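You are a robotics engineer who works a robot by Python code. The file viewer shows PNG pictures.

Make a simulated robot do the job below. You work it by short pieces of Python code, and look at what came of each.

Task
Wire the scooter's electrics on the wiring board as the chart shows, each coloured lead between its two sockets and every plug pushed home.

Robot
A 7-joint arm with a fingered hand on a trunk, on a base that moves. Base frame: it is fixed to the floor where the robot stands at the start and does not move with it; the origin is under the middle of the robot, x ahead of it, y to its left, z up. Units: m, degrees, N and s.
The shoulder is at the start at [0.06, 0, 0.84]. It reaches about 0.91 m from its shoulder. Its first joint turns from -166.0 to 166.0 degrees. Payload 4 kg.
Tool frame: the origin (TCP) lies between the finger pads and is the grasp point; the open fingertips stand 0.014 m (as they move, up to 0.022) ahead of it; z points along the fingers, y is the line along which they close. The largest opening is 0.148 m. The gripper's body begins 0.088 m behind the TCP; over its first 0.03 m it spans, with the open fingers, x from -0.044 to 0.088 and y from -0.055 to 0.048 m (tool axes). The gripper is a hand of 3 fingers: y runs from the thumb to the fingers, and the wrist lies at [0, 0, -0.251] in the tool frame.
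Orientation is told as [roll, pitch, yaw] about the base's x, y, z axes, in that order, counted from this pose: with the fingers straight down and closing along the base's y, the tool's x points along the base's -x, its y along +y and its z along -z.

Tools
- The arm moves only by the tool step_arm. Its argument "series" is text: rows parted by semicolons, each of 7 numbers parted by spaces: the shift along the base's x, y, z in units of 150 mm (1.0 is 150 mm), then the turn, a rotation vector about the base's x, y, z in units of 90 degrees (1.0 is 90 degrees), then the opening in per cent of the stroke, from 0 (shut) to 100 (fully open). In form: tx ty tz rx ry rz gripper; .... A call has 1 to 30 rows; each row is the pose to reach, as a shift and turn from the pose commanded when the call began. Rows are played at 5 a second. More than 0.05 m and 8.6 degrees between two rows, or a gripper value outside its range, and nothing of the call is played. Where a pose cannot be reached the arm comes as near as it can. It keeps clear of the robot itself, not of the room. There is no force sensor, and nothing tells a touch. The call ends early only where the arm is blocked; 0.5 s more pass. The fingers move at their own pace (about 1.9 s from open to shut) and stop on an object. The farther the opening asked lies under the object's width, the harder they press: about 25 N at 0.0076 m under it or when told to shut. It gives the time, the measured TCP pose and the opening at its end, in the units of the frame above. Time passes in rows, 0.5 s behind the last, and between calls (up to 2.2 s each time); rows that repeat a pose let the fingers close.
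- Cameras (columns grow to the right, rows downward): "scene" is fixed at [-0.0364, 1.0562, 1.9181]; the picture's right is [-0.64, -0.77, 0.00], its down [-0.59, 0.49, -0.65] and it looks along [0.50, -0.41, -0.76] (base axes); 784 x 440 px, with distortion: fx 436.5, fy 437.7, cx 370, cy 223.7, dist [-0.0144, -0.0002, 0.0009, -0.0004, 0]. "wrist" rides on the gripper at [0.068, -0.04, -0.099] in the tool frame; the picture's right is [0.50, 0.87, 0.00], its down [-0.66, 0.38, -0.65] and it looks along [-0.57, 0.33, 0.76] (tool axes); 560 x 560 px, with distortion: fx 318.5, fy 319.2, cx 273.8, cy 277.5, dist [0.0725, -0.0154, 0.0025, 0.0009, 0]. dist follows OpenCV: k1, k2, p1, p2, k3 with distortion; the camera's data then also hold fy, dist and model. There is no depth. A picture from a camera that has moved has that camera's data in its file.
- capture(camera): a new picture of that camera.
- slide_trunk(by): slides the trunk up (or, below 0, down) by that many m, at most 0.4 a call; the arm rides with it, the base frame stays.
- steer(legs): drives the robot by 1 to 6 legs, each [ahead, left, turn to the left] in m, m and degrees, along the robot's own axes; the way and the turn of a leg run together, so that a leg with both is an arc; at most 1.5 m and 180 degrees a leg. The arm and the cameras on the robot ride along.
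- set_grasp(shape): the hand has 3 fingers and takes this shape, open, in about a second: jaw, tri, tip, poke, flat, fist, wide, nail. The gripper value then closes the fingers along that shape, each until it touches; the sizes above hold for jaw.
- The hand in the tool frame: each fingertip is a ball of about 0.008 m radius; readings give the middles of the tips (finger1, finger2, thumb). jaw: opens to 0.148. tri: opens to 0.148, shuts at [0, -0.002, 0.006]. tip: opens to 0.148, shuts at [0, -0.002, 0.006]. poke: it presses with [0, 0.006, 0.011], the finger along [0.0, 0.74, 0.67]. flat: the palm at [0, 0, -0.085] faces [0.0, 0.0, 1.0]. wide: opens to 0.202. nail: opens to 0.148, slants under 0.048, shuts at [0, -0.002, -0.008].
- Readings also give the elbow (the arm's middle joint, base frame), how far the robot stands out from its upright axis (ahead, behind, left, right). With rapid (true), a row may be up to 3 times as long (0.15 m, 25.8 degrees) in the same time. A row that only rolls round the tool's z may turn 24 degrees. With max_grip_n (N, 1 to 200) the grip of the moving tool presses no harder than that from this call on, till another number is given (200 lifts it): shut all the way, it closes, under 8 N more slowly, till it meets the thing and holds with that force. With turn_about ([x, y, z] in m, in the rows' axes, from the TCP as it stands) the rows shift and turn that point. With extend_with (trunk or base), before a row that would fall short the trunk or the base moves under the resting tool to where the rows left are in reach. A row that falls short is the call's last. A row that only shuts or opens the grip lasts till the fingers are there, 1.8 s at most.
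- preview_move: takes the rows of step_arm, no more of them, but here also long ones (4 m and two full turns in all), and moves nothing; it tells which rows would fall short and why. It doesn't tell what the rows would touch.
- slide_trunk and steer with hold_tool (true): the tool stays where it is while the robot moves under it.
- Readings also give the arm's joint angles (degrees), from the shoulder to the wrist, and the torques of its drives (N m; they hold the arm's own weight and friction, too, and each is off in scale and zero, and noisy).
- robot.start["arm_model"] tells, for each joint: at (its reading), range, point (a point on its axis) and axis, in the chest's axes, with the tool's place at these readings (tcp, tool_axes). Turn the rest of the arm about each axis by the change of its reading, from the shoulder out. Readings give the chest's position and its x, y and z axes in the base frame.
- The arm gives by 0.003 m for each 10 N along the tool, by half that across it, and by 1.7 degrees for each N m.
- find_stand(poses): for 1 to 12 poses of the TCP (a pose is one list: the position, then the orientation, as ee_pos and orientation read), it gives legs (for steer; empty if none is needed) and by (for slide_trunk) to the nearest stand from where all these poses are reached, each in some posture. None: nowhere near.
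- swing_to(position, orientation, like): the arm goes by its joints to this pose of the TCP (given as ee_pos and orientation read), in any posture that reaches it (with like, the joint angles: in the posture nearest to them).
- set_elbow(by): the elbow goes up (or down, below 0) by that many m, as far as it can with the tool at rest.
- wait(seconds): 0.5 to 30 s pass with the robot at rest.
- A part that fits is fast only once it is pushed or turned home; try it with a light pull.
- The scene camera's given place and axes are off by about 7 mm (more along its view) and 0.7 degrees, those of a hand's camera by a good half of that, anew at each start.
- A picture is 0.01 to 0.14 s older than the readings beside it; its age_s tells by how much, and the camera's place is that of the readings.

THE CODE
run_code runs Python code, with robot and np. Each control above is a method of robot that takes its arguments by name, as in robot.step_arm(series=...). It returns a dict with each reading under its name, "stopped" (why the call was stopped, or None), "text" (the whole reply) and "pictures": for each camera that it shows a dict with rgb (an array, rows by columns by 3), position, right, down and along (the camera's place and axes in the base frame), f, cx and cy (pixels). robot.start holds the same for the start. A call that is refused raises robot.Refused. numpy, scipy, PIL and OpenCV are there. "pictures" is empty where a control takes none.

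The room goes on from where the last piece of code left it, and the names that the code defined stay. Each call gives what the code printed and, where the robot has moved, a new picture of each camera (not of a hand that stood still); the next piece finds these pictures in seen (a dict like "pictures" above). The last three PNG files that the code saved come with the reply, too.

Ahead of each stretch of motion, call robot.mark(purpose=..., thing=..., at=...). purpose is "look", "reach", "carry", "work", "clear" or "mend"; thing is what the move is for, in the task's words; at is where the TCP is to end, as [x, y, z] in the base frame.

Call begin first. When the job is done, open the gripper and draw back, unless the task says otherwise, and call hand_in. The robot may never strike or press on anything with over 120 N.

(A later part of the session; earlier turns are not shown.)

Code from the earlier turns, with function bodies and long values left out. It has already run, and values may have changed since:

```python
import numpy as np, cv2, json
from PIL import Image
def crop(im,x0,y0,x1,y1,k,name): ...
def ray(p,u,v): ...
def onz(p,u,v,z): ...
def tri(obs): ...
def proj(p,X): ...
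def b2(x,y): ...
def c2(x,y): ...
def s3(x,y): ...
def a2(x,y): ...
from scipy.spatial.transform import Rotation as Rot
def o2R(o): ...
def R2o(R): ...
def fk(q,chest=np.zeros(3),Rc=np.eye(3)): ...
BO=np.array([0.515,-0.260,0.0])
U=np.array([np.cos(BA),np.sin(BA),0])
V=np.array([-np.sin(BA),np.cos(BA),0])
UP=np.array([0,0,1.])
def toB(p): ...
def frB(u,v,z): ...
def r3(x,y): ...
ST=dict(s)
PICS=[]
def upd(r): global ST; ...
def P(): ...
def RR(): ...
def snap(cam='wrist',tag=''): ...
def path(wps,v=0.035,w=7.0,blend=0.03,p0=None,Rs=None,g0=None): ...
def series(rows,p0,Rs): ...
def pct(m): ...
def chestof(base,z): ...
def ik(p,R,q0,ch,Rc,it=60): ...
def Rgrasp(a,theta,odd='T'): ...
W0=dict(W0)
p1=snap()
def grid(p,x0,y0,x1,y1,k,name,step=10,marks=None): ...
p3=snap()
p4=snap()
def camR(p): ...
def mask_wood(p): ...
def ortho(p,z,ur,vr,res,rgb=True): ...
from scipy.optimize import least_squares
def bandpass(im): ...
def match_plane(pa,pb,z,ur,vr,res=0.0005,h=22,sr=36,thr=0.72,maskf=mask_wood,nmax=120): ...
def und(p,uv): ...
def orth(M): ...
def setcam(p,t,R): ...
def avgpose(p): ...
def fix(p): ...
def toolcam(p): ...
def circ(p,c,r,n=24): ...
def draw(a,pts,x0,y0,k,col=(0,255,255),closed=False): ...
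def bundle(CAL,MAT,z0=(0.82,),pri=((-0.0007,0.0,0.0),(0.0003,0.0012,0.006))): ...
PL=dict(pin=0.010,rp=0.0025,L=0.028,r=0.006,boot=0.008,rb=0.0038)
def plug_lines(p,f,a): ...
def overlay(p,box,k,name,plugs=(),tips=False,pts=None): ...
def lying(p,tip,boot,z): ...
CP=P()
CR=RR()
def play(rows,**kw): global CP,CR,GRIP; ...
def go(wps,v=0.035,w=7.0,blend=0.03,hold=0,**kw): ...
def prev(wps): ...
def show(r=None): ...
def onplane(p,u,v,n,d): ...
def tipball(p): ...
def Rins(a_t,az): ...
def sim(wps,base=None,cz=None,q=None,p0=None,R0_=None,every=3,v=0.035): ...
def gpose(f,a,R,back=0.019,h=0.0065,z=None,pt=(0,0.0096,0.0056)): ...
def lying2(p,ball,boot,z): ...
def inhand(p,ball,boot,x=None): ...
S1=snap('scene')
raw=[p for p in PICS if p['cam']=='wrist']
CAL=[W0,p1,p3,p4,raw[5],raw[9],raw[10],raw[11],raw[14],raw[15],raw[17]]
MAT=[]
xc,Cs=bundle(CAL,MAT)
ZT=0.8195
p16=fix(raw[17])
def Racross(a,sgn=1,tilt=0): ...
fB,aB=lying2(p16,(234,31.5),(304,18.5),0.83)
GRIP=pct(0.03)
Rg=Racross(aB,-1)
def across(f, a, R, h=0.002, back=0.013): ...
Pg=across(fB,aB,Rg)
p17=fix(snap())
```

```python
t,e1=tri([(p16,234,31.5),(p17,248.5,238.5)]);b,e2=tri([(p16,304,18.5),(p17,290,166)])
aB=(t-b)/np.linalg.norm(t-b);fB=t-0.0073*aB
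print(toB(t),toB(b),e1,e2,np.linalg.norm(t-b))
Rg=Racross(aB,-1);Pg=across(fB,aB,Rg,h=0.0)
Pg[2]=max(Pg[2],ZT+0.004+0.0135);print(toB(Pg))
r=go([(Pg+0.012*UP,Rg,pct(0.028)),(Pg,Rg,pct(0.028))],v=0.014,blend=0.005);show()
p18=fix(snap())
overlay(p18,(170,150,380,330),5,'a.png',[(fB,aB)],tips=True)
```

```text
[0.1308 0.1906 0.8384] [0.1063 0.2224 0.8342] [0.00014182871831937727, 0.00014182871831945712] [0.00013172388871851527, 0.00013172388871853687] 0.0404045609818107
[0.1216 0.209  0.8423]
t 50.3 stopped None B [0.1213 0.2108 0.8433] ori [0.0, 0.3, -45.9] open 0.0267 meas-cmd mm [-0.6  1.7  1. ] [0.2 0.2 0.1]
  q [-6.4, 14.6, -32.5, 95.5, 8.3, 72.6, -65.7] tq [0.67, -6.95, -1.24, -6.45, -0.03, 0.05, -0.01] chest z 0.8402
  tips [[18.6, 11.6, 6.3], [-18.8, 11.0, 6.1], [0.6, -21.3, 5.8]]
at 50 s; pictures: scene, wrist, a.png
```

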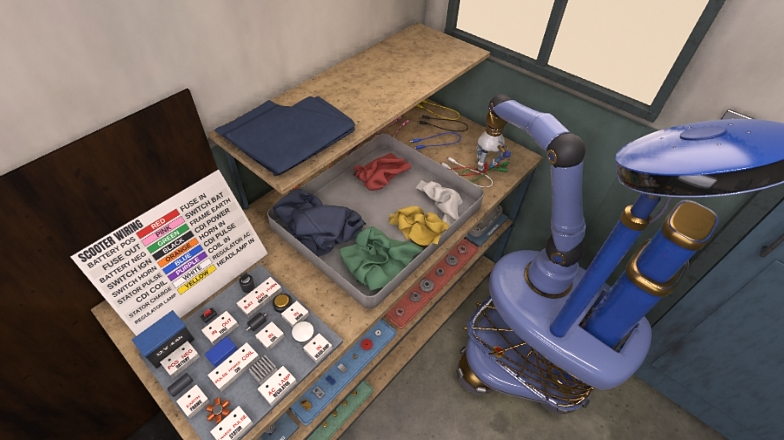

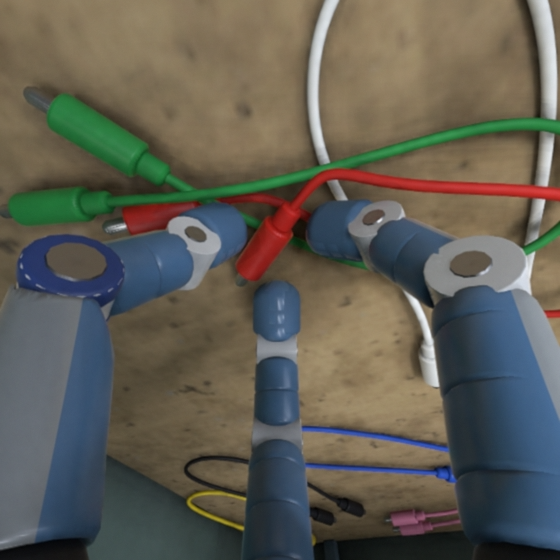

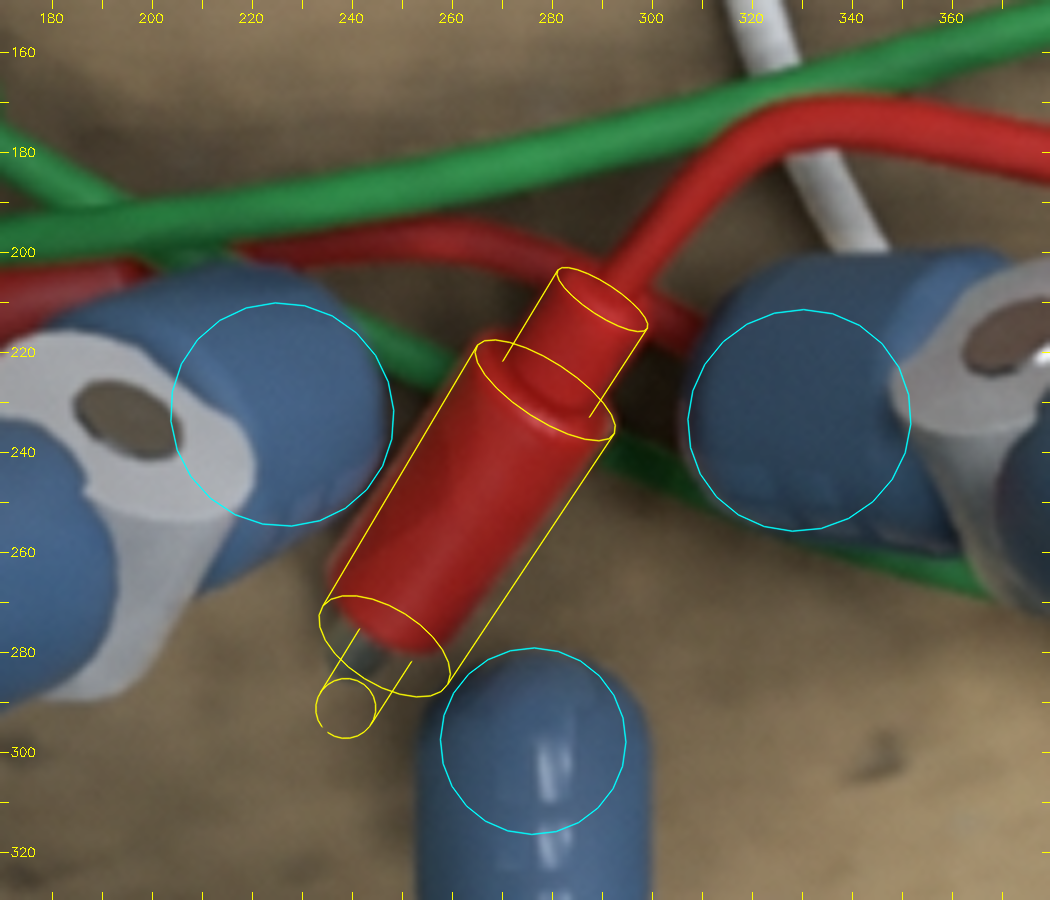

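```python
pn=CP-0.0035*UP
r=play([(pn,CR,GRIP),(pn,CR,0)],max_grip_n=10);show()
p19=fix(snap())
robot.mark(purpose='mend',thing='red lead, hang its plug over the bench edge to grip it from above',at=frB(-0.06,0.22,0.83).tolist())
r=go([(CP+0.04*UP,None,0)],v=0.012);show()
p20=fix(snap())
Image.fromarray(np.hstack([overlay(p,(190,160,370,340),4,None,tips=True) for p in (p19,p20)])).save('a.png')
```

```text
t 52.9 stopped None B [0.1216 0.2104 0.8398] ori [0.0, 0.2, -45.9] open 0.0093 meas-cmd mm [-0.2  1.3  1. ] [0.1 0.1 0.1]
  q [-6.2, 14.9, -32.4, 95.8, 8.5, 71.9, -65.9] tq [0.57, -7.42, -1.47, -6.2, -0.02, -0.17, -0.01] chest z 0.8401
  tips [[10.1, 8.0, 6.2], [-7.4, 6.6, 4.4], [-0.2, -13.7, 5.3]]
t 54.7 stopped None B [0.1229 0.2087 0.8782] ori [0.1, 0.2, -46.0] open 0.008 meas-cmd mm [ 1.3 -0.2 -0.6] [ 0.2  0.1 -0. ]
  q [-5.9, 13.8, -32.3, 90.1, 7.7, 78.5, -65.2] tq [0.53, -7.26, -1.34, -7.14, 0.05, 0.08, -0.03] chest z 0.8402
  tips [[8.9, 8.2, 6.7], [-4.2, 5.8, 4.4], [-0.2, -13.7, 5.3]]
at 55 s; pictures: scene, wrist, a.png
```

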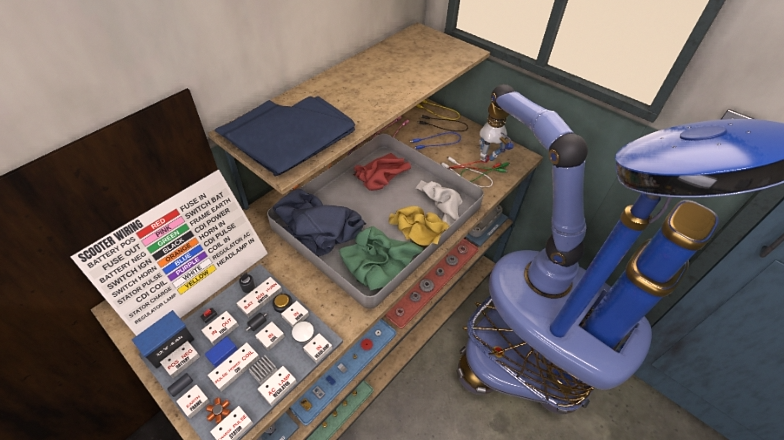

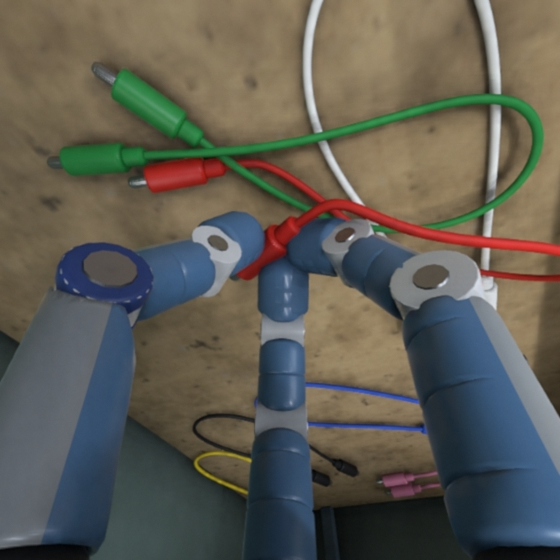

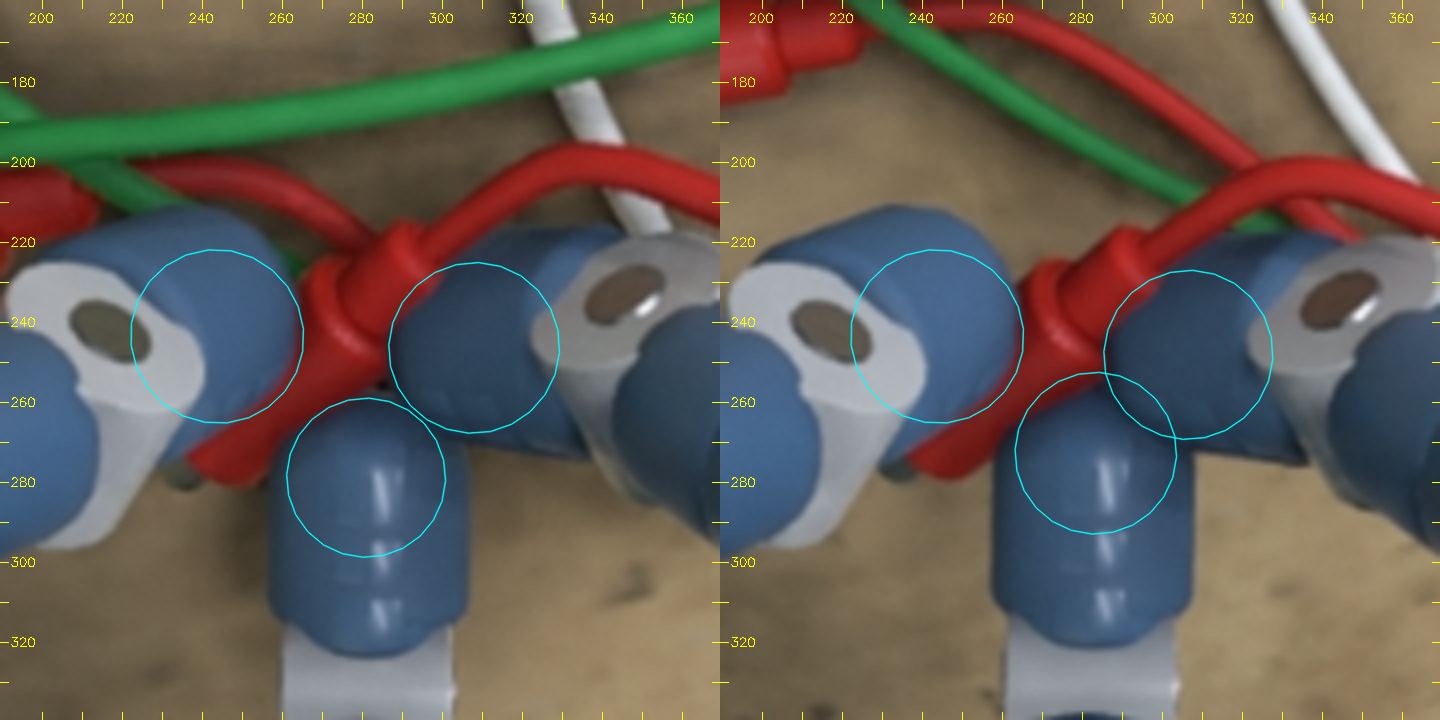

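```python
TC=toolcam(p20)
PL.update(pin=0.0095,boot=0.0075)
LB=PL['pin']-PL['rp']+PL['L']+PL['boot'];print(LB)
def inhand2(p,ball,boot,L=None,verbose=True):
    """plug pose in the tool frame from the pin's ball and the boot's end; depth from the length and the fingertips' distances"""
    L=LB if L is None else L
    TC=toolcam(p);o,d1=ray(TC,*ball);_,d2=ray(TC,*boot);tips=p['tips'];best=[]
    for s1 in np.arange(0.10,0.165,0.0001):
        t=o+s1*d1;w=o-t;bq=w@d2;disc=bq*bq-(w@w-L*L)
        if disc<0: continue
        for s2 in(-bq-np.sqrt(disc),-bq+np.sqrt(disc)):
            b=o+s2*d2;a=(t-b)/L;f=t-(PL['pin']-PL['rp'])*a
            dd=[np.linalg.norm((q-f)-a*((q-f)@a)) for q in tips]
            best.append((np.sum((np.array(dd)-0.011)**2),f,a,dd))
    best.sort(key=lambda x:x[0]);c,f,a,dd=best[0]
    if verbose:
        print('f',(f*1e3).round(1),'a',a.round(3),'theta',round(np.degrees(np.arccos(a[2])),1),'dist',(np.array(dd)*1e3).round(1),'along',((tips-f)@a*1e3).round(1))
    return f,a
f_,a_=inhand2(p20,(234,275.5),(294,224))
for y in(-0.005,-0.0035,-0.002):
    t=onplane(TC,234,275.5,[0,1,0],y);b=onplane(TC,294,224,[0,1,0],y);print(y,t,b,np.linalg.norm(t-b))
overlay(TC,(200,190,340,310),8,'a.png',[(f_,a_)])
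S1=snap('scene');grid(S1,450,110,530,190,10,'b.png')
```

```text
0.0405
f [-16.9  -6.6  13.4] a [-0.968 -0.149  0.203] theta 78.3 dist [10.7 11.9 10.7] along [-28.5 -15.9 -16.7]
-0.005 [-0.0312 -0.005   0.0242] [ 0.0201 -0.005  -0.0029] 0.05796152808130545
-0.0035 [-0.0355 -0.0035  0.0295] [ 0.0181 -0.0035  0.0013] 0.0606232648805914
-0.002 [-0.0398 -0.002   0.0349] [ 0.0161 -0.002   0.0054] 0.06328500167987737
at 55 s; pictures: a.png, b.png
```

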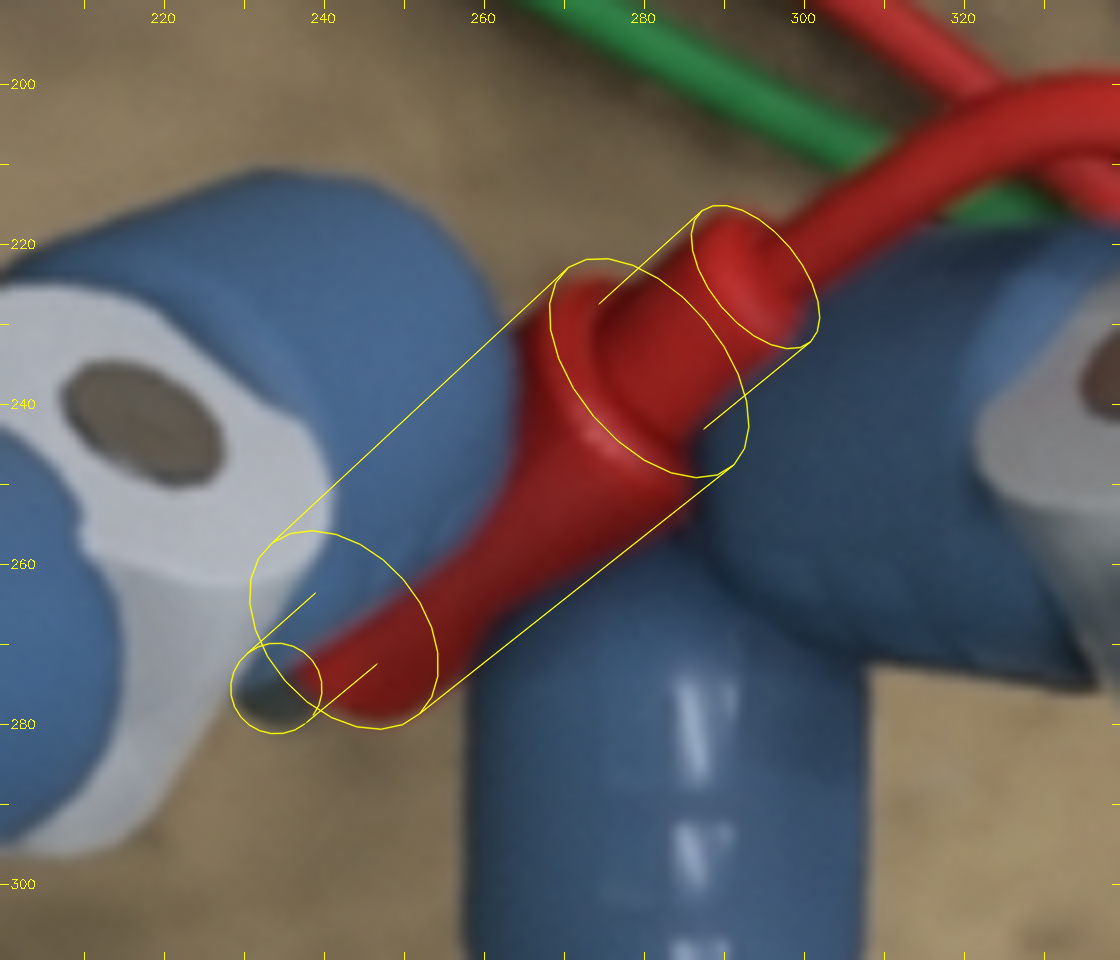

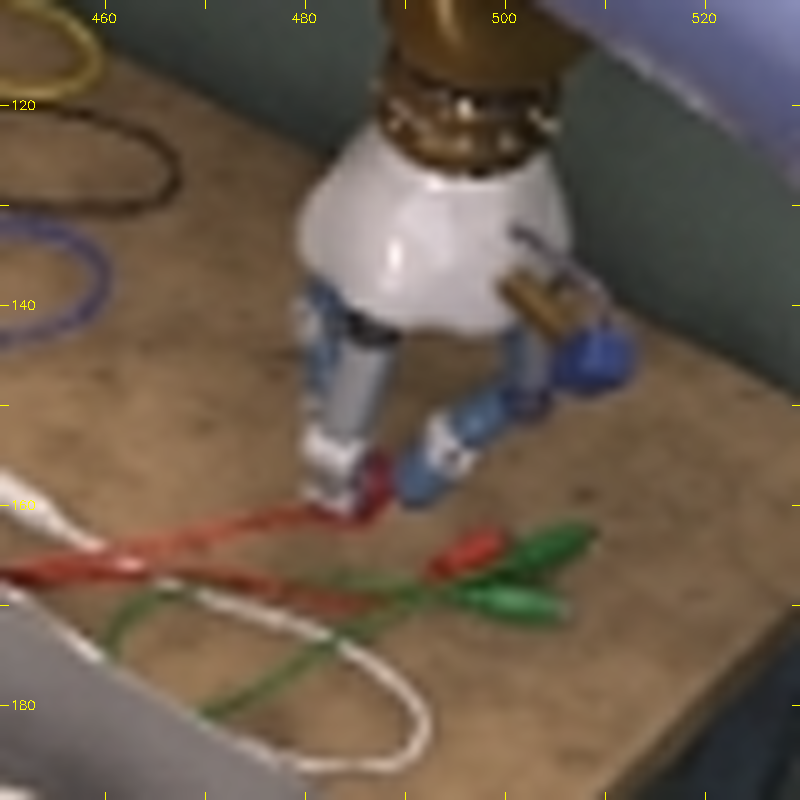

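```python
def steer(legs,**kw):
    global CP,CR
    b0=np.array(ST['chest position']);h0=np.array(ST['chest axes']).T
    r=upd(robot.steer(legs=legs,**kw))
    if r['stopped']: print('STOPPED',r['stopped'])
    if not kw.get('hold_tool'):
        b1=np.array(ST['chest position']);h1=np.array(ST['chest axes']).T;D=orth(h1@h0.T)
        CP=b1+D@(CP-b0);CR=D@CR
    return r
def base(): 
    b=ST['robot x, y, heading'];return np.r_[toB([b[0],b[1],0])[:2],b[2]-6.4]
def leg_to(u,v,h=0,frm=None):
    b=base() if frm is None else np.array(frm);d=np.array([u,v])-b[:2];c,s_=np.cos(np.radians(b[2])),np.sin(np.radians(b[2]))
    return [round(float(c*d[0]+s_*d[1]),4),round(float(-s_*d[0]+c*d[1]),4),round(float(h-b[2]),2)]
def Rlean(lean,az=180,odd='T'):
    """hand leaning toward bench azimuth az, the odd finger on the low side"""
    tl={'T':np.array([0,-1.,0]),'F1':np.array([.8660254,.5,0]),'F2':np.array([-.8660254,.5,0])}[odd]
    th=np.radians(max(lean,1e-3));return Rins(np.array([0,0,np.cos(th)])+np.sin(th)*tl,az)
print(base(),leg_to(-0.50,0.36))
steer([leg_to(-0.50,0.36)]);show();print(base())
wps=[(frB(-0.07,0.19,0.86),Rlean(10),0),(frB(-0.075,0.19,0.805),Rlean(25),0)]
sim(wps)
r=go(wps,v=0.02);show()
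p21=fix(snap())
S1=snap('scene');grid(S1,440,110,600,270,6,'b.png')
```

```text
[-0.3363  0.3616 -0.3   ] [-0.1637, -0.0025, 0.3]
t 56.3 stopped None B [-0.0408  0.2089  0.8785] ori [-0.1, 0.0, -46.2] open 0.008 meas-cmd mm [ 0.4  0.3 -0.2] [-0.1  0.1 -0.3]
  q [-6.2, 13.6, -32.4, 90.3, 7.3, 78.3, -64.6] tq [0.19, -7.44, -1.42, -7.16, 0.02, 0.01, -0.01] chest z 0.8399
  tips [[8.9, 8.2, 6.7], [-4.2, 5.8, 4.4], [-0.2, -13.7, 5.3]]
[-0.5022  0.3614 -0.1   ]
0 [-0.043  0.208  0.878] [ -6.  13. -33.  91.   8.  78. -63.] e 0.0 elb [-0.33  0.35  1.16] wr [-0.045  0.207  1.128]
3 [-0.056  0.199  0.869] [ -7.   9. -35.  98.   9.  71. -49.] e 0.0 elb [-0.36  0.35  1.17] wr [-0.079  0.195  1.119]
6 [-0.07   0.19   0.851] [ -8.   2. -37. 109.   8.  59. -34.] e 0.0 elb [-0.4   0.35  1.18] wr [-0.123  0.19   1.096]
9 [-0.075  0.19   0.805] [ -7.  -3. -39. 126.  18.  37. -45.] e 0.0 elb [-0.43  0.34  1.18] wr [-0.181  0.19   1.032]
t 59.0 stopped None B [-0.073   0.1903  0.8048] ori [24.7, 0.0, -84.1] open 0.0079 meas-cmd mm [ 1.9  0.5 -0.2] [-0.   0.3 -0.5]
  q [-6.2, -3.2, -37.8, 125.6, 18.2, 37.1, -44.5] tq [0.54, -4.43, 0.51, -7.13, 0.14, -0.32, 0.02] chest z 0.8411
  tips [[7.7, 7.9, 5.9], [-4.2, 5.8, 4.4], [-0.2, -13.7, 5.3]]
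at 59 s; pictures: scene, wrist, b.png
```

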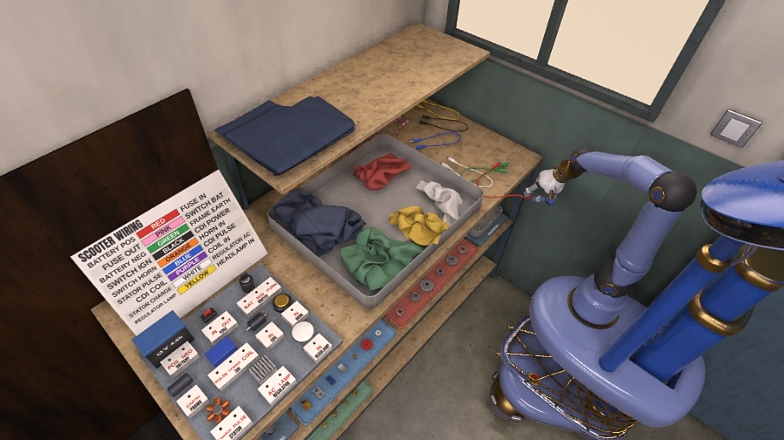

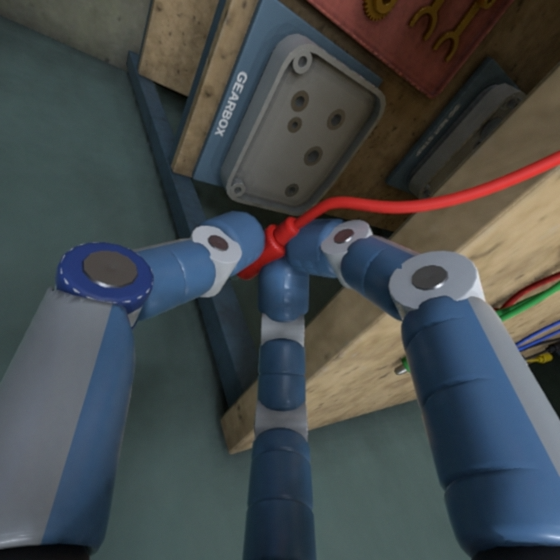

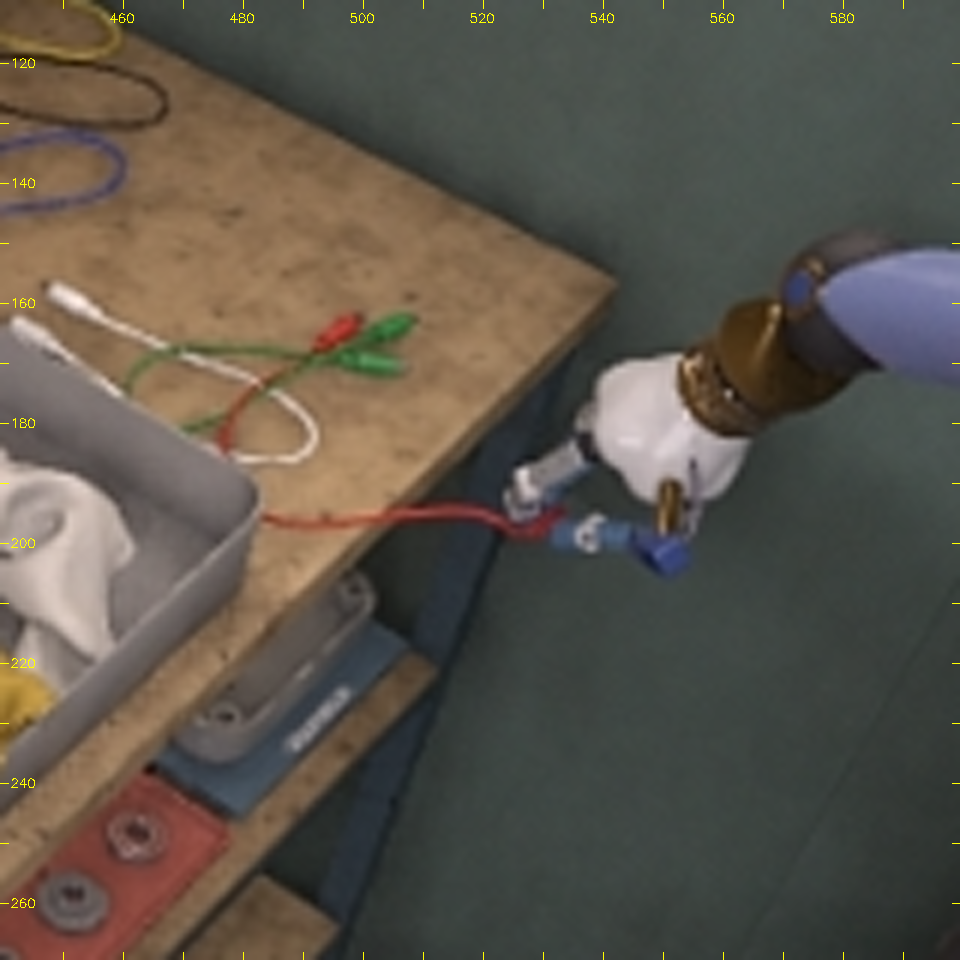

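```python
def match_curve(pa,ptsa,pb,curveb):
    cb=np.array(curveb,float);d=np.r_[0,np.cumsum(np.linalg.norm(np.diff(cb,axis=0),axis=1))];t=np.linspace(0,d[-1],150)
    cb=np.c_[np.interp(t,d,cb[:,0]),np.interp(t,d,cb[:,1])];out=[]
    for q in ptsa:
        r=[tri([(pa,*q),(pb,*c)]) for c in cb];i=np.argmin([e[0] for x,e in r]);out.append((toB(r[i][0]),r[i][1][0]))
    return out
for x,e in match_curve(p21,[(294,224),(330,202),(400,207),(470,196),(520,176),(559,157)],S1,[(531,197),(527,198),(521,195.5),(515,194.5),(505,195),(495,196.5),(483,196)]): print(x,round(e,4))
print('edge top',[toB(onz(p21,*q,ZT)) for q in [(231,453),(310,390),(540,215)]])
print('corner',tri([(p21,231,453),(S1,542.5,157)]),toB(tri([(p21,231,453),(S1,542.5,157)])[0]))
for q in [(221,416),(480,128)]: print('lower edge',toB(onplane(p21,*q,U,U@BO+0.0)))
grid(p21,200,0,560,470,2,'a.png',step=20)
```

```text
[-0.0522  0.1941  0.779 ] 0.0
[0.0449 0.1709 0.6997] 0.0
[-0.0417  0.2285  0.8073] 0.0
[-0.0843  0.2486  0.8434] 0.0001
[-0.0321  0.255   0.8237] 0.0
[-0.0707  0.2601  0.8428] 0.0
edge top [array([-0.0018, -0.0048,  0.8195]), array([0.0068, 0.0992, 0.8195]), array([0.0176, 0.2487, 0.8195])]
corner (array([ 0.5109, -0.2578,  0.8202]), [0.0020080201962565393, 0.0020080201962564817]) [-0.0038  0.0026  0.8202]
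lower edge [ 0.     -0.0088  0.7887]
lower edge [0.     0.2604 0.7829]
at 59 s; pictures: a.png
```

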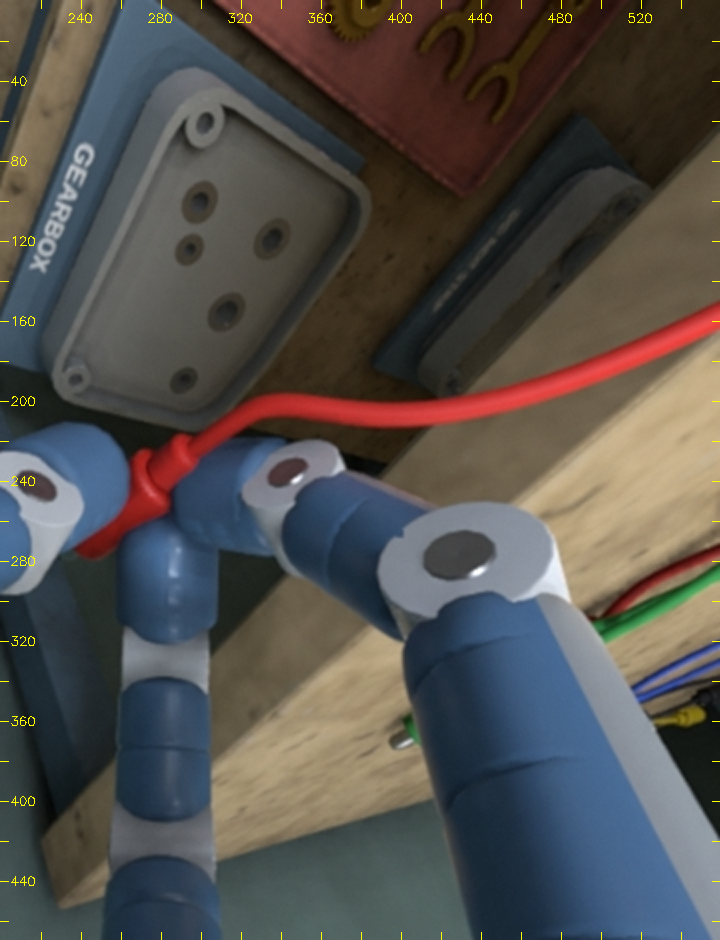

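```python
r=go([(frB(-0.068,0.21,0.78),None,0)],v=0.015)
r=play([(CP,CR,pct(0.045)),(CP,CR,pct(0.045))]);
r=go([(frB(-0.075,0.235,0.80),None,None)],v=0.015,hold=2);show()
p22=fix(snap())
S1=snap('scene');grid(S1,440,110,600,270,6,'b.png')
```

```text
t 63.6 stopped None B [-0.074   0.2345  0.8   ] ori [24.7, 0.0, -84.1] open 0.0452 meas-cmd mm [ 1.  -0.4  0. ] [-0.   0.3 -0.5]
  q [-8.2, -7.0, -31.6, 129.7, 11.0, 34.0, -31.7] tq [0.29, -3.49, 0.29, -6.92, 0.21, -0.35, -0.03] chest z 0.8411
  tips [[25.8, 16.0, 5.3], [-26.0, 14.6, 5.9], [0.0, -31.1, 5.7]]
at 64 s; pictures: scene, wrist, b.png
```

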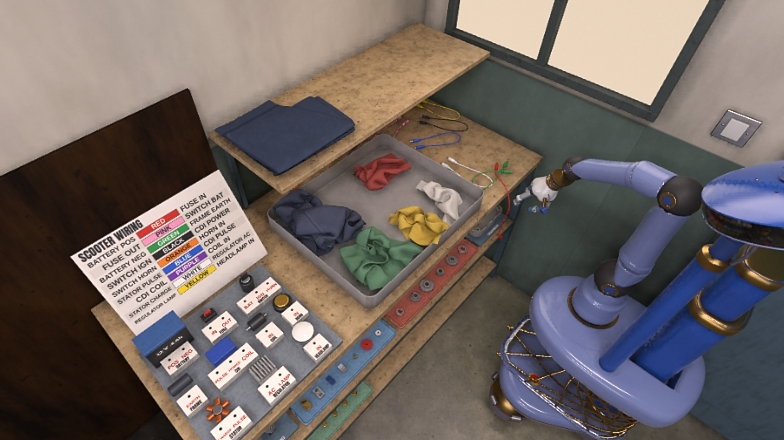

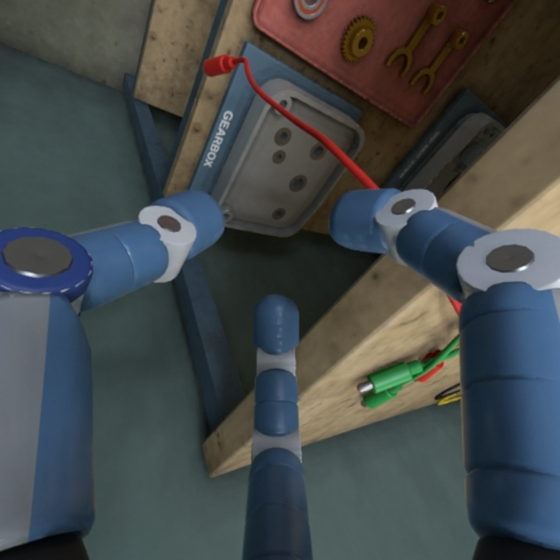

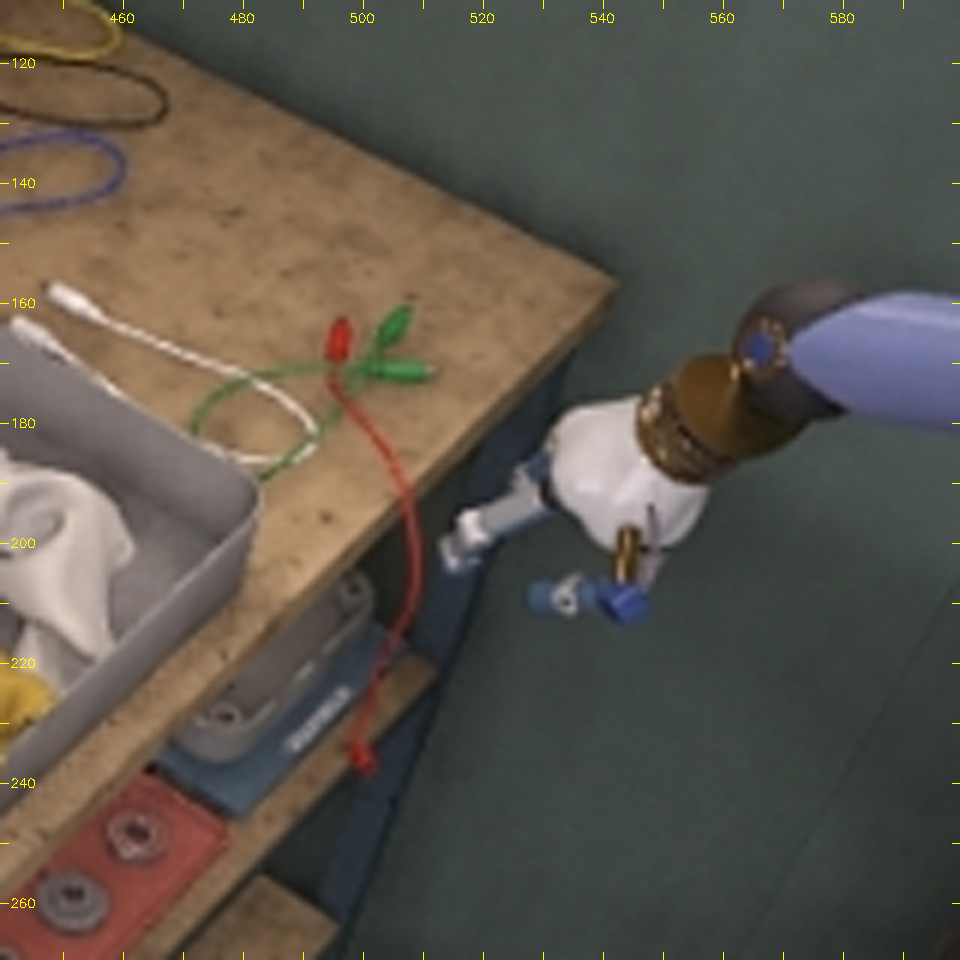

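```python
p23=fix(snap());S2=snap('scene')
print(np.abs(p23['rgb'].astype(int)-p22['rgb']).mean())
a=grid(p23,180,30,280,110,8,None);b=grid(S2,480,215,520,255,16,None,step=5)
Image.fromarray(np.hstack([a,b])).save('a.png')
print(toB(tri([(p23,238,60),(S2,498,233.5)])[0]),tri([(p23,238,60),(S2,498,233.5)])[1])
print(toB(tri([(p23,220,65),(S2,500,236.5)])[0]))
```

```text
7.284555697278911
[-0.0249  0.2534  0.5975] [0.0023432910545407213, 0.0023432910545405972]
[-0.0302  0.2409  0.5754]
at 66 s; pictures: a.png
```

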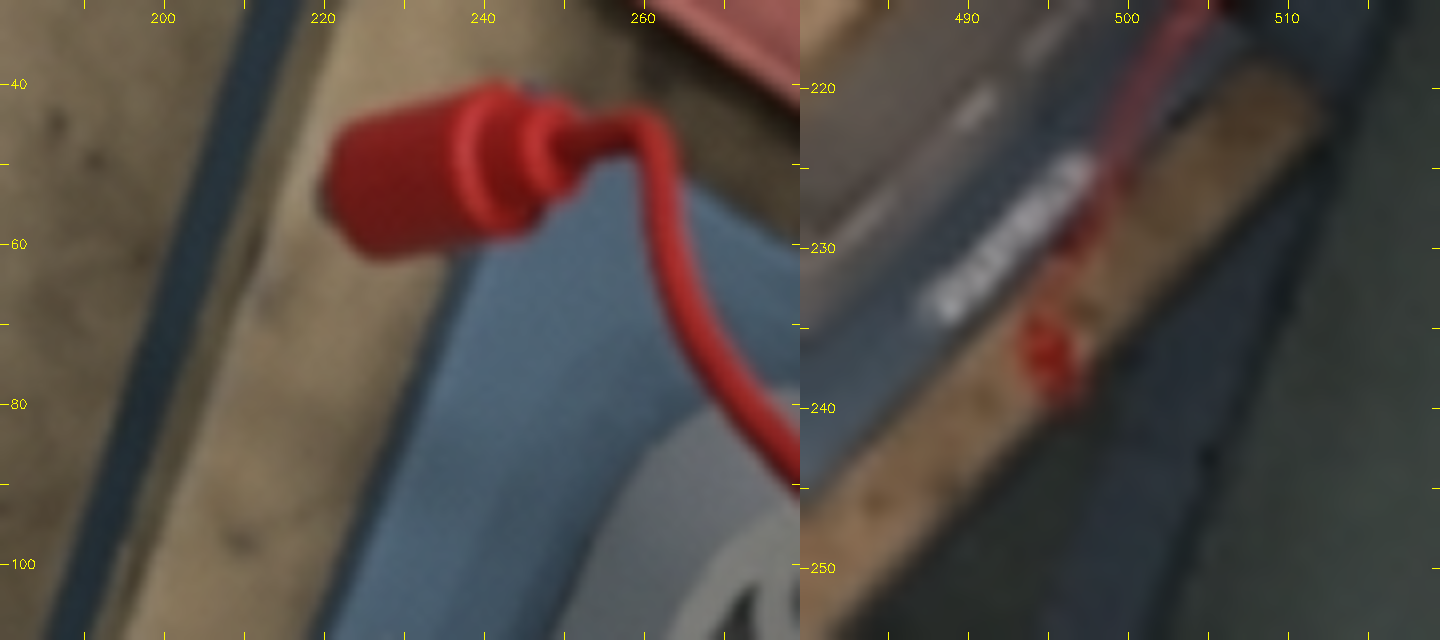

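```python
p24=fix(snap());S2=snap('scene')
a=grid(p24,160,10,300,130,5,None);b=grid(S2,460,150,540,250,6,None,step=5)
Image.fromarray(np.hstack([a,b])).save('a.png')
```

```text
at 66 s; pictures: a.png
```

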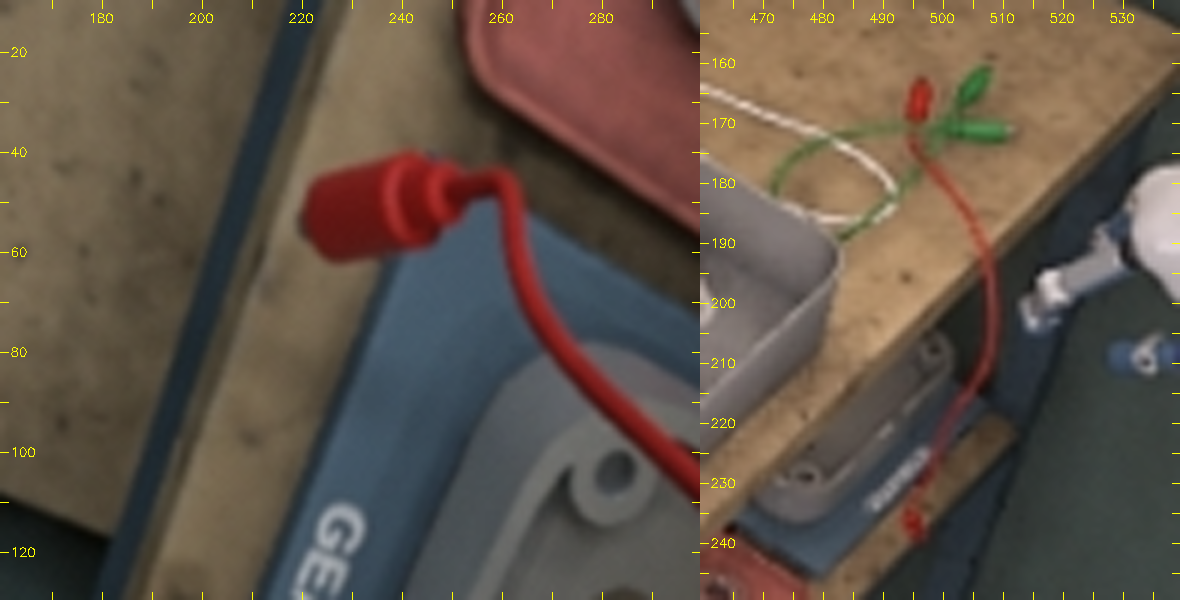

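```python
upd(robot.wait(seconds=2));show()
p24=fix(snap());S2=snap('scene')
a=grid(p24,160,10,300,130,6,None);b=grid(S2,470,200,530,260,12,None,step=5)
Image.fromarray(np.hstack([a,b])).save('a.png')
```

```text
t 67.9 stopped None B [-0.074   0.2345  0.8   ] ori [24.7, 0.0, -84.1] open 0.0452 meas-cmd mm [ 1.  -0.4  0. ] [-0.   0.3 -0.5]
  q [-8.2, -7.0, -31.6, 129.7, 11.1, 34.0, -31.8] tq [0.34, -3.77, 0.64, -6.93, 0.15, -0.53, -0.02] chest z 0.8411
  tips [[25.8, 16.0, 5.3], [-26.0, 14.6, 5.9], [0.0, -31.1, 5.7]]
at 68 s; pictures: scene, wrist, a.png
```

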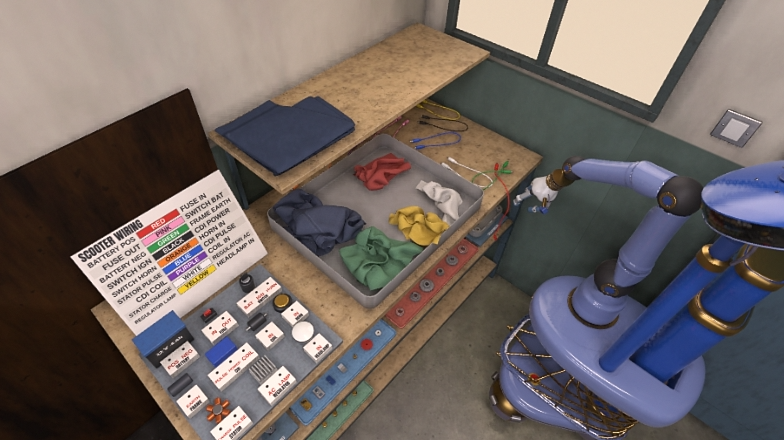

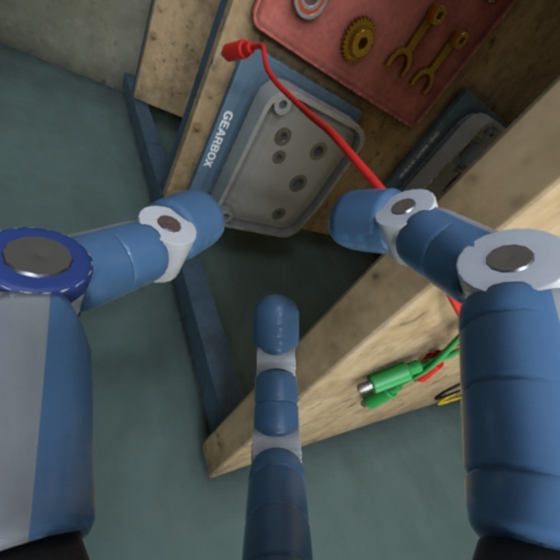

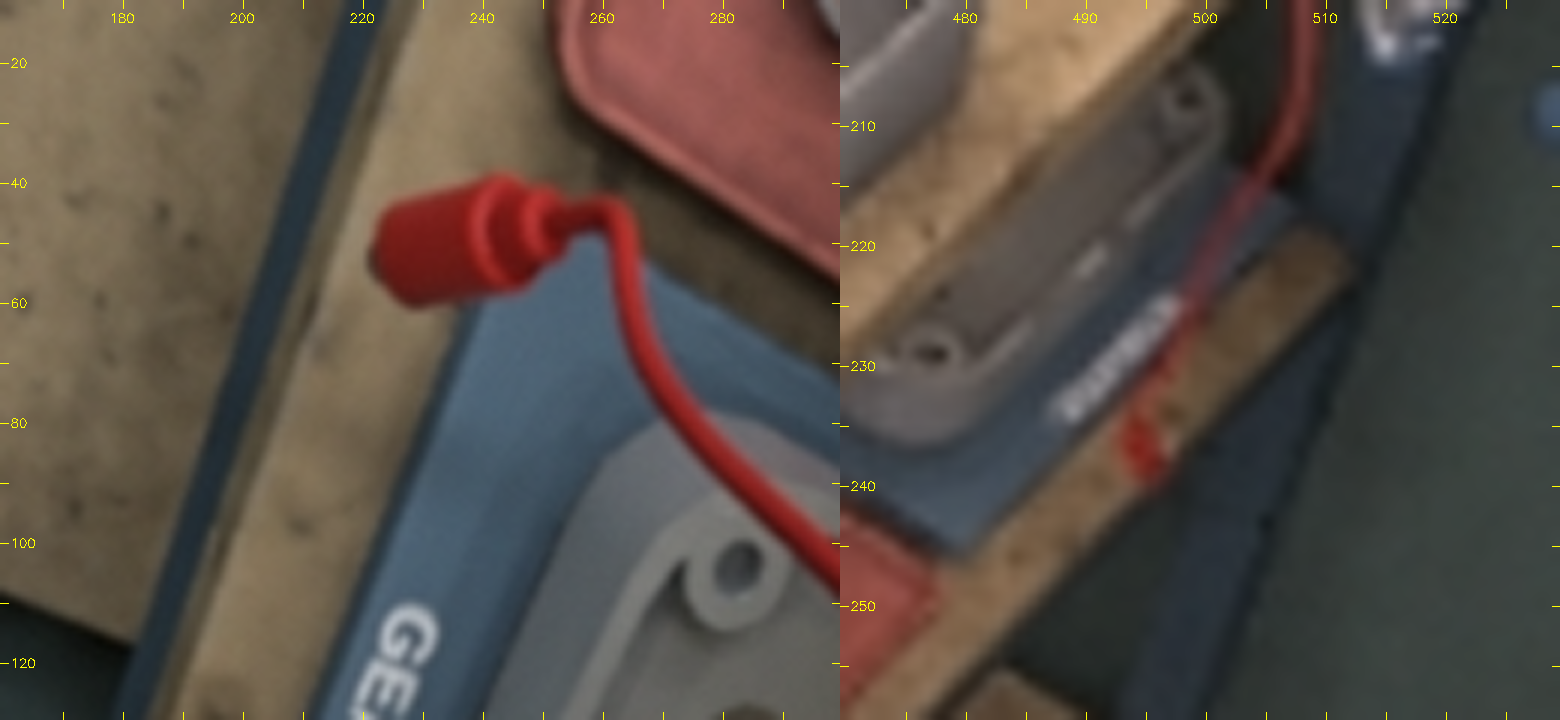

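```python
def fitplug(obs,f0,a0,verbose=True):
    """obs: list of (picture, s, u, v, sigma): the axis point s m ahead of the front face is seen at u,v;
       or (picture,'w',s,width px,sigma): the body's width there; or (picture,'l',u,v,sigma): a point on the axis line"""
    a0=np.array(a0,float);a0/=np.linalg.norm(a0);e1=np.cross(a0,[.3,.5,.81]);e1/=np.linalg.norm(e1);e2=np.cross(a0,e1)
    def un(x):
        a=a0+x[3]*e1+x[4]*e2;return np.array(f0)+x[:3]*0.03,a/np.linalg.norm(a)
    def F(x):
        f,a=un(x);r=[]
        for o in obs:
            p=o[0]
            if isinstance(o[1],str) and o[1]=='w':
                c=f+o[2]*a;n=np.cross(a,c-p['position']);n/=np.linalg.norm(n);q=proj(p,[c+0.006*n,c-0.006*n,c+0.001*a,c]);t=q[2]-q[3];t/=np.linalg.norm(t);d=q[0]-q[1]
                r.append([(abs(d[0]*t[1]-d[1]*t[0])-o[3])/o[4]])
            elif isinstance(o[1],str):
                q=proj(p,[f,f-0.026*a]);t=q[1]-q[0];t/=np.linalg.norm(t);d=np.array(o[2:4])-q[0];r.append([(d[0]*t[1]-d[1]*t[0])/o[4]])
            else: r.append((proj(p,f+o[1]*a)[0]-o[2:4])/o[4])
        return np.concatenate(r+[x*0.05])
    sol=least_squares(F,np.zeros(5));f,a=un(sol.x);sd=np.sqrt(np.diag(np.linalg.inv(sol.jac.T@sol.jac)))
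    if verbose: print('res',sol.fun[:-5].round(1),'sd mm',(sd[:3]*30).round(1),'deg',np.degrees(sd[3:]).round(1))
    return f,a
SB,SR,SE=0.007,-0.026,-0.0335
def Bv(a): return np.array([a@U,a@V,a[2]])
f,a=fitplug([(p24,SE,251.5,46,1),(p24,SR,245.5,48,1),(p24,0,229.5,52,1),(p24,SB,225,52.5,1),(p24,'w',SR,19.5,0.6),(S2,-0.026,494.3,235.3,1.2),(S2,0,495.3,238.8,1.2)],frB(-0.03,0.25,0.57),-UP)
print(toB(f),Bv(a))
overlay(p24,(190,20,290,100),8,'a.png',[(f,a)])
print('lower shelf edge',toB(tri([(p24,166,193),(S2,512.5,222)])[0]))
print('gearbox corner',toB(tri([(p24,228,215),(S2,498.5,208)])[0]))
```

```text
res [-0.2  0.4  0.5 -0.3 -0.2 -0.2  0.2  0.3  0.   0.5  1.2  0.3  0.1] sd mm [2.  0.7 4.7] deg [1.3 2. ]
[-0.0203  0.2498  0.5592] [-0.0707 -0.4547 -0.8878]
lower shelf edge [0.0045 0.0425 0.4669]
gearbox corner [0.076  0.0658 0.522 ]
at 68 s; pictures: a.png
```

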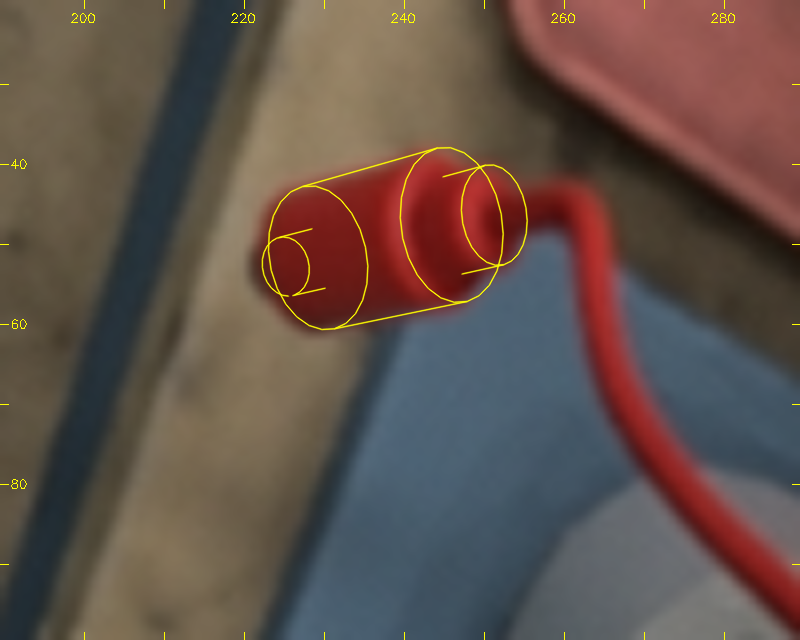

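```python
TL={'T':np.array([0,-1.,0]),'F1':np.array([.8660254,.5,0]),'F2':np.array([-.8660254,.5,0])}
def Bd(u,v,z): d=u*U+v*V+z*UP;return d/np.linalg.norm(d)
def Rfrom(z,t,odd='T'):
    z=z/np.linalg.norm(z);t=t-z*(t@z);t/=np.linalg.norm(t);tl=TL[odd]
    return np.array([t,np.cross(z,t),z]).T@np.array([tl,np.cross([0,0,1],tl),[0,0,1]])
fH,aH=f,a
zt=Bd(0.42,-0.40,-0.81);Rg=Rfrom(zt,aH+0.15*(-UP));print('theta',np.degrees(np.arccos(zt@aH)),R2o(Rg),'cord dir in tool',Rg.T@UP,'plug',Rg.T@aH)
def centric(f,a,R,s=-0.019): return f+s*a-R@np.array([0,0,0.006])
Pg=centric(fH,aH,Rg)
pre=Pg-0.042*U+0.008*V+0.018*UP
robot.mark(purpose='reach',thing='red lead, hanging plug',at=Pg.tolist())
wps=[(frB(-0.095,0.26,0.70),None,None),(pre,Rg,pct(0.042))]
sim(wps+[(Pg,Rg,None)]);print(prev(wps+[(Pg,Rg,None)]))
```

```text
theta 29.003056135349542 [ 27.2336 -23.8765 -89.0193] cord dir in tool [-0.4048  0.4185 -0.8131] plug [-0.0607 -0.481   0.8746]
0 [-0.077  0.237  0.79 ] [ -9.  -6. -32. 131.  13.  31. -34.] e 0.0 elb [-0.44  0.34  1.18] wr [-0.183  0.237  1.017]
3 [-0.091  0.258  0.703] [-11.   3. -34. 143.  42.  14. -62.] e 0.0 elb [-0.39  0.35  1.18] wr [-0.198  0.264  0.93 ]
6 [-0.069  0.267  0.618] [ 15.  23.  13. 145.  56. -28. -63.] e 0.0 elb [-0.28  0.33  1.14] wr [-0.175  0.35   0.829]
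9 [-0.021  0.261  0.581] [ 11.  36.  12. 135.  59. -34. -65.] e 0.0 elb [-0.22  0.33  1.09] wr [-0.127  0.361  0.785]
every row is in reach
fingertips at the last pose, as now bent (base frame): [[0.483, 0.022, 0.573], [0.482, -0.026, 0.593], [0.441, -0.011, 0.563]]
at 68 s; pictures: scene, wrist
```

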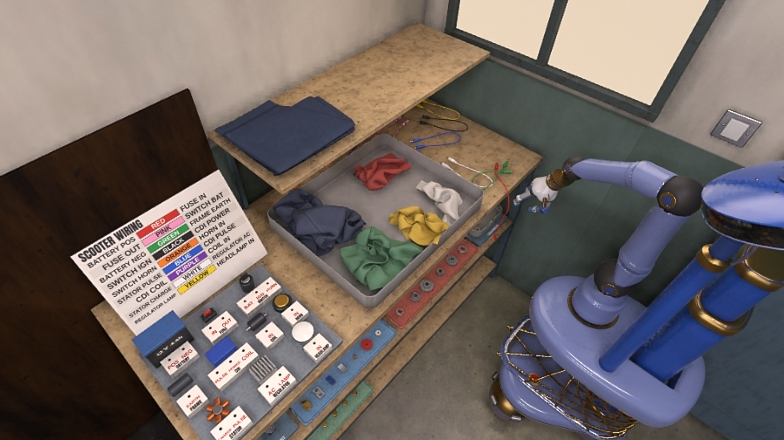

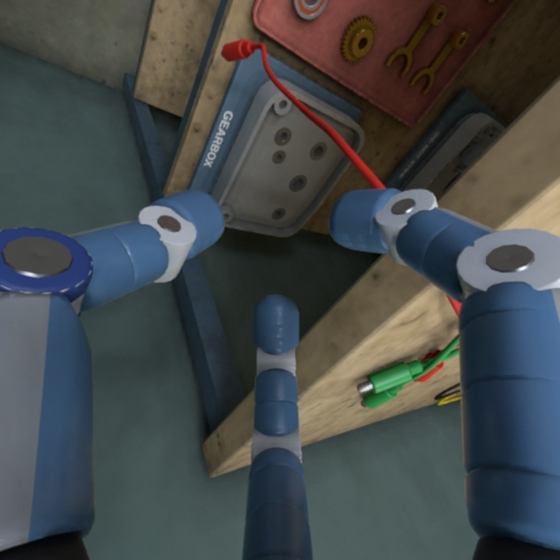

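```python
cord=[x for x,e in match_curve(p24,[(262,46),(266,68),(280,88),(300,106),(325,125),(355,155),(383,187)],S2,[(507,189),(508.5,198),(508,208),(504.5,215),(501,220),(498,227),(494.5,233)])]
print(np.array(cord))
def Rgap(z,g,odd='T'):
    """hand axis z, with the gap opposite the odd finger turned toward g"""
    return Rfrom(z,-g,odd)
zt=Bd(0.45,-0.36,-0.82)
Rg=Rgap(zt,U-0.25*V);Pg=centric(fH,aH,Rg)
print('theta',np.degrees(np.arccos(zt@aH)),R2o(Rg),'plug',Rg.T@aH)
for c in cord:
    q=Rg.T@(frB(*c)-Pg);print((q*1e3).round(0),'r',round(np.hypot(*q[:2])*1e3),'az',round(np.degrees(np.arctan2(q[1],q[0]))))
pre=Pg-0.045*U+0.012*V+0.018*UP
sim([(pre,Rg,None),(Pg,Rg,None)],cz=0.66,p0=CP-0.02*U-0.18*UP)
```

```text
[[-0.017   0.2704  0.6088]
 [-0.0143  0.2619  0.6174]
 [-0.0179  0.2613  0.6535]
 [-0.0208  0.2641  0.6884]
 [-0.0284  0.2692  0.7269]
 [-0.0316  0.2707  0.76  ]
 [-0.0281  0.2694  0.781 ]]
theta 30.913270887377646 [ 31.5137 -16.3209 -97.6362] plug [-0.1904 -0.4772  0.8579]
[  2.  17. -24.] r 17 az 82
[ -7.  25. -27.] r 26 az 107
[-19.  40. -58.] r 44 az 115
[-27.  54. -89.] r 61 az 116
[ -35.   67. -125.] r 75 az 117
[ -43.   81. -155.] r 91 az 118
[ -50.   94. -170.] r 106 az 118
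0 [-0.093  0.238  0.618] [ -7. -11. -29. 134.   5.  31. -26.] e 0.0 elb [-0.47  0.34  1.  ] wr [-0.2    0.246  0.845]
3 [-0.068  0.266  0.601] [  8.  -7.   3. 138. -40.  24.  37.] e 0.0 elb [-0.45  0.37  1.  ] wr [-0.181  0.343  0.811]
6 [-0.022  0.261  0.581] [ 10.   4.   8. 132. -56.  25.  56.] e 0.0 elb [-0.38  0.36  0.99] wr [-0.134  0.351  0.786]
at 68 s; pictures: none, as the robot has not moved
```

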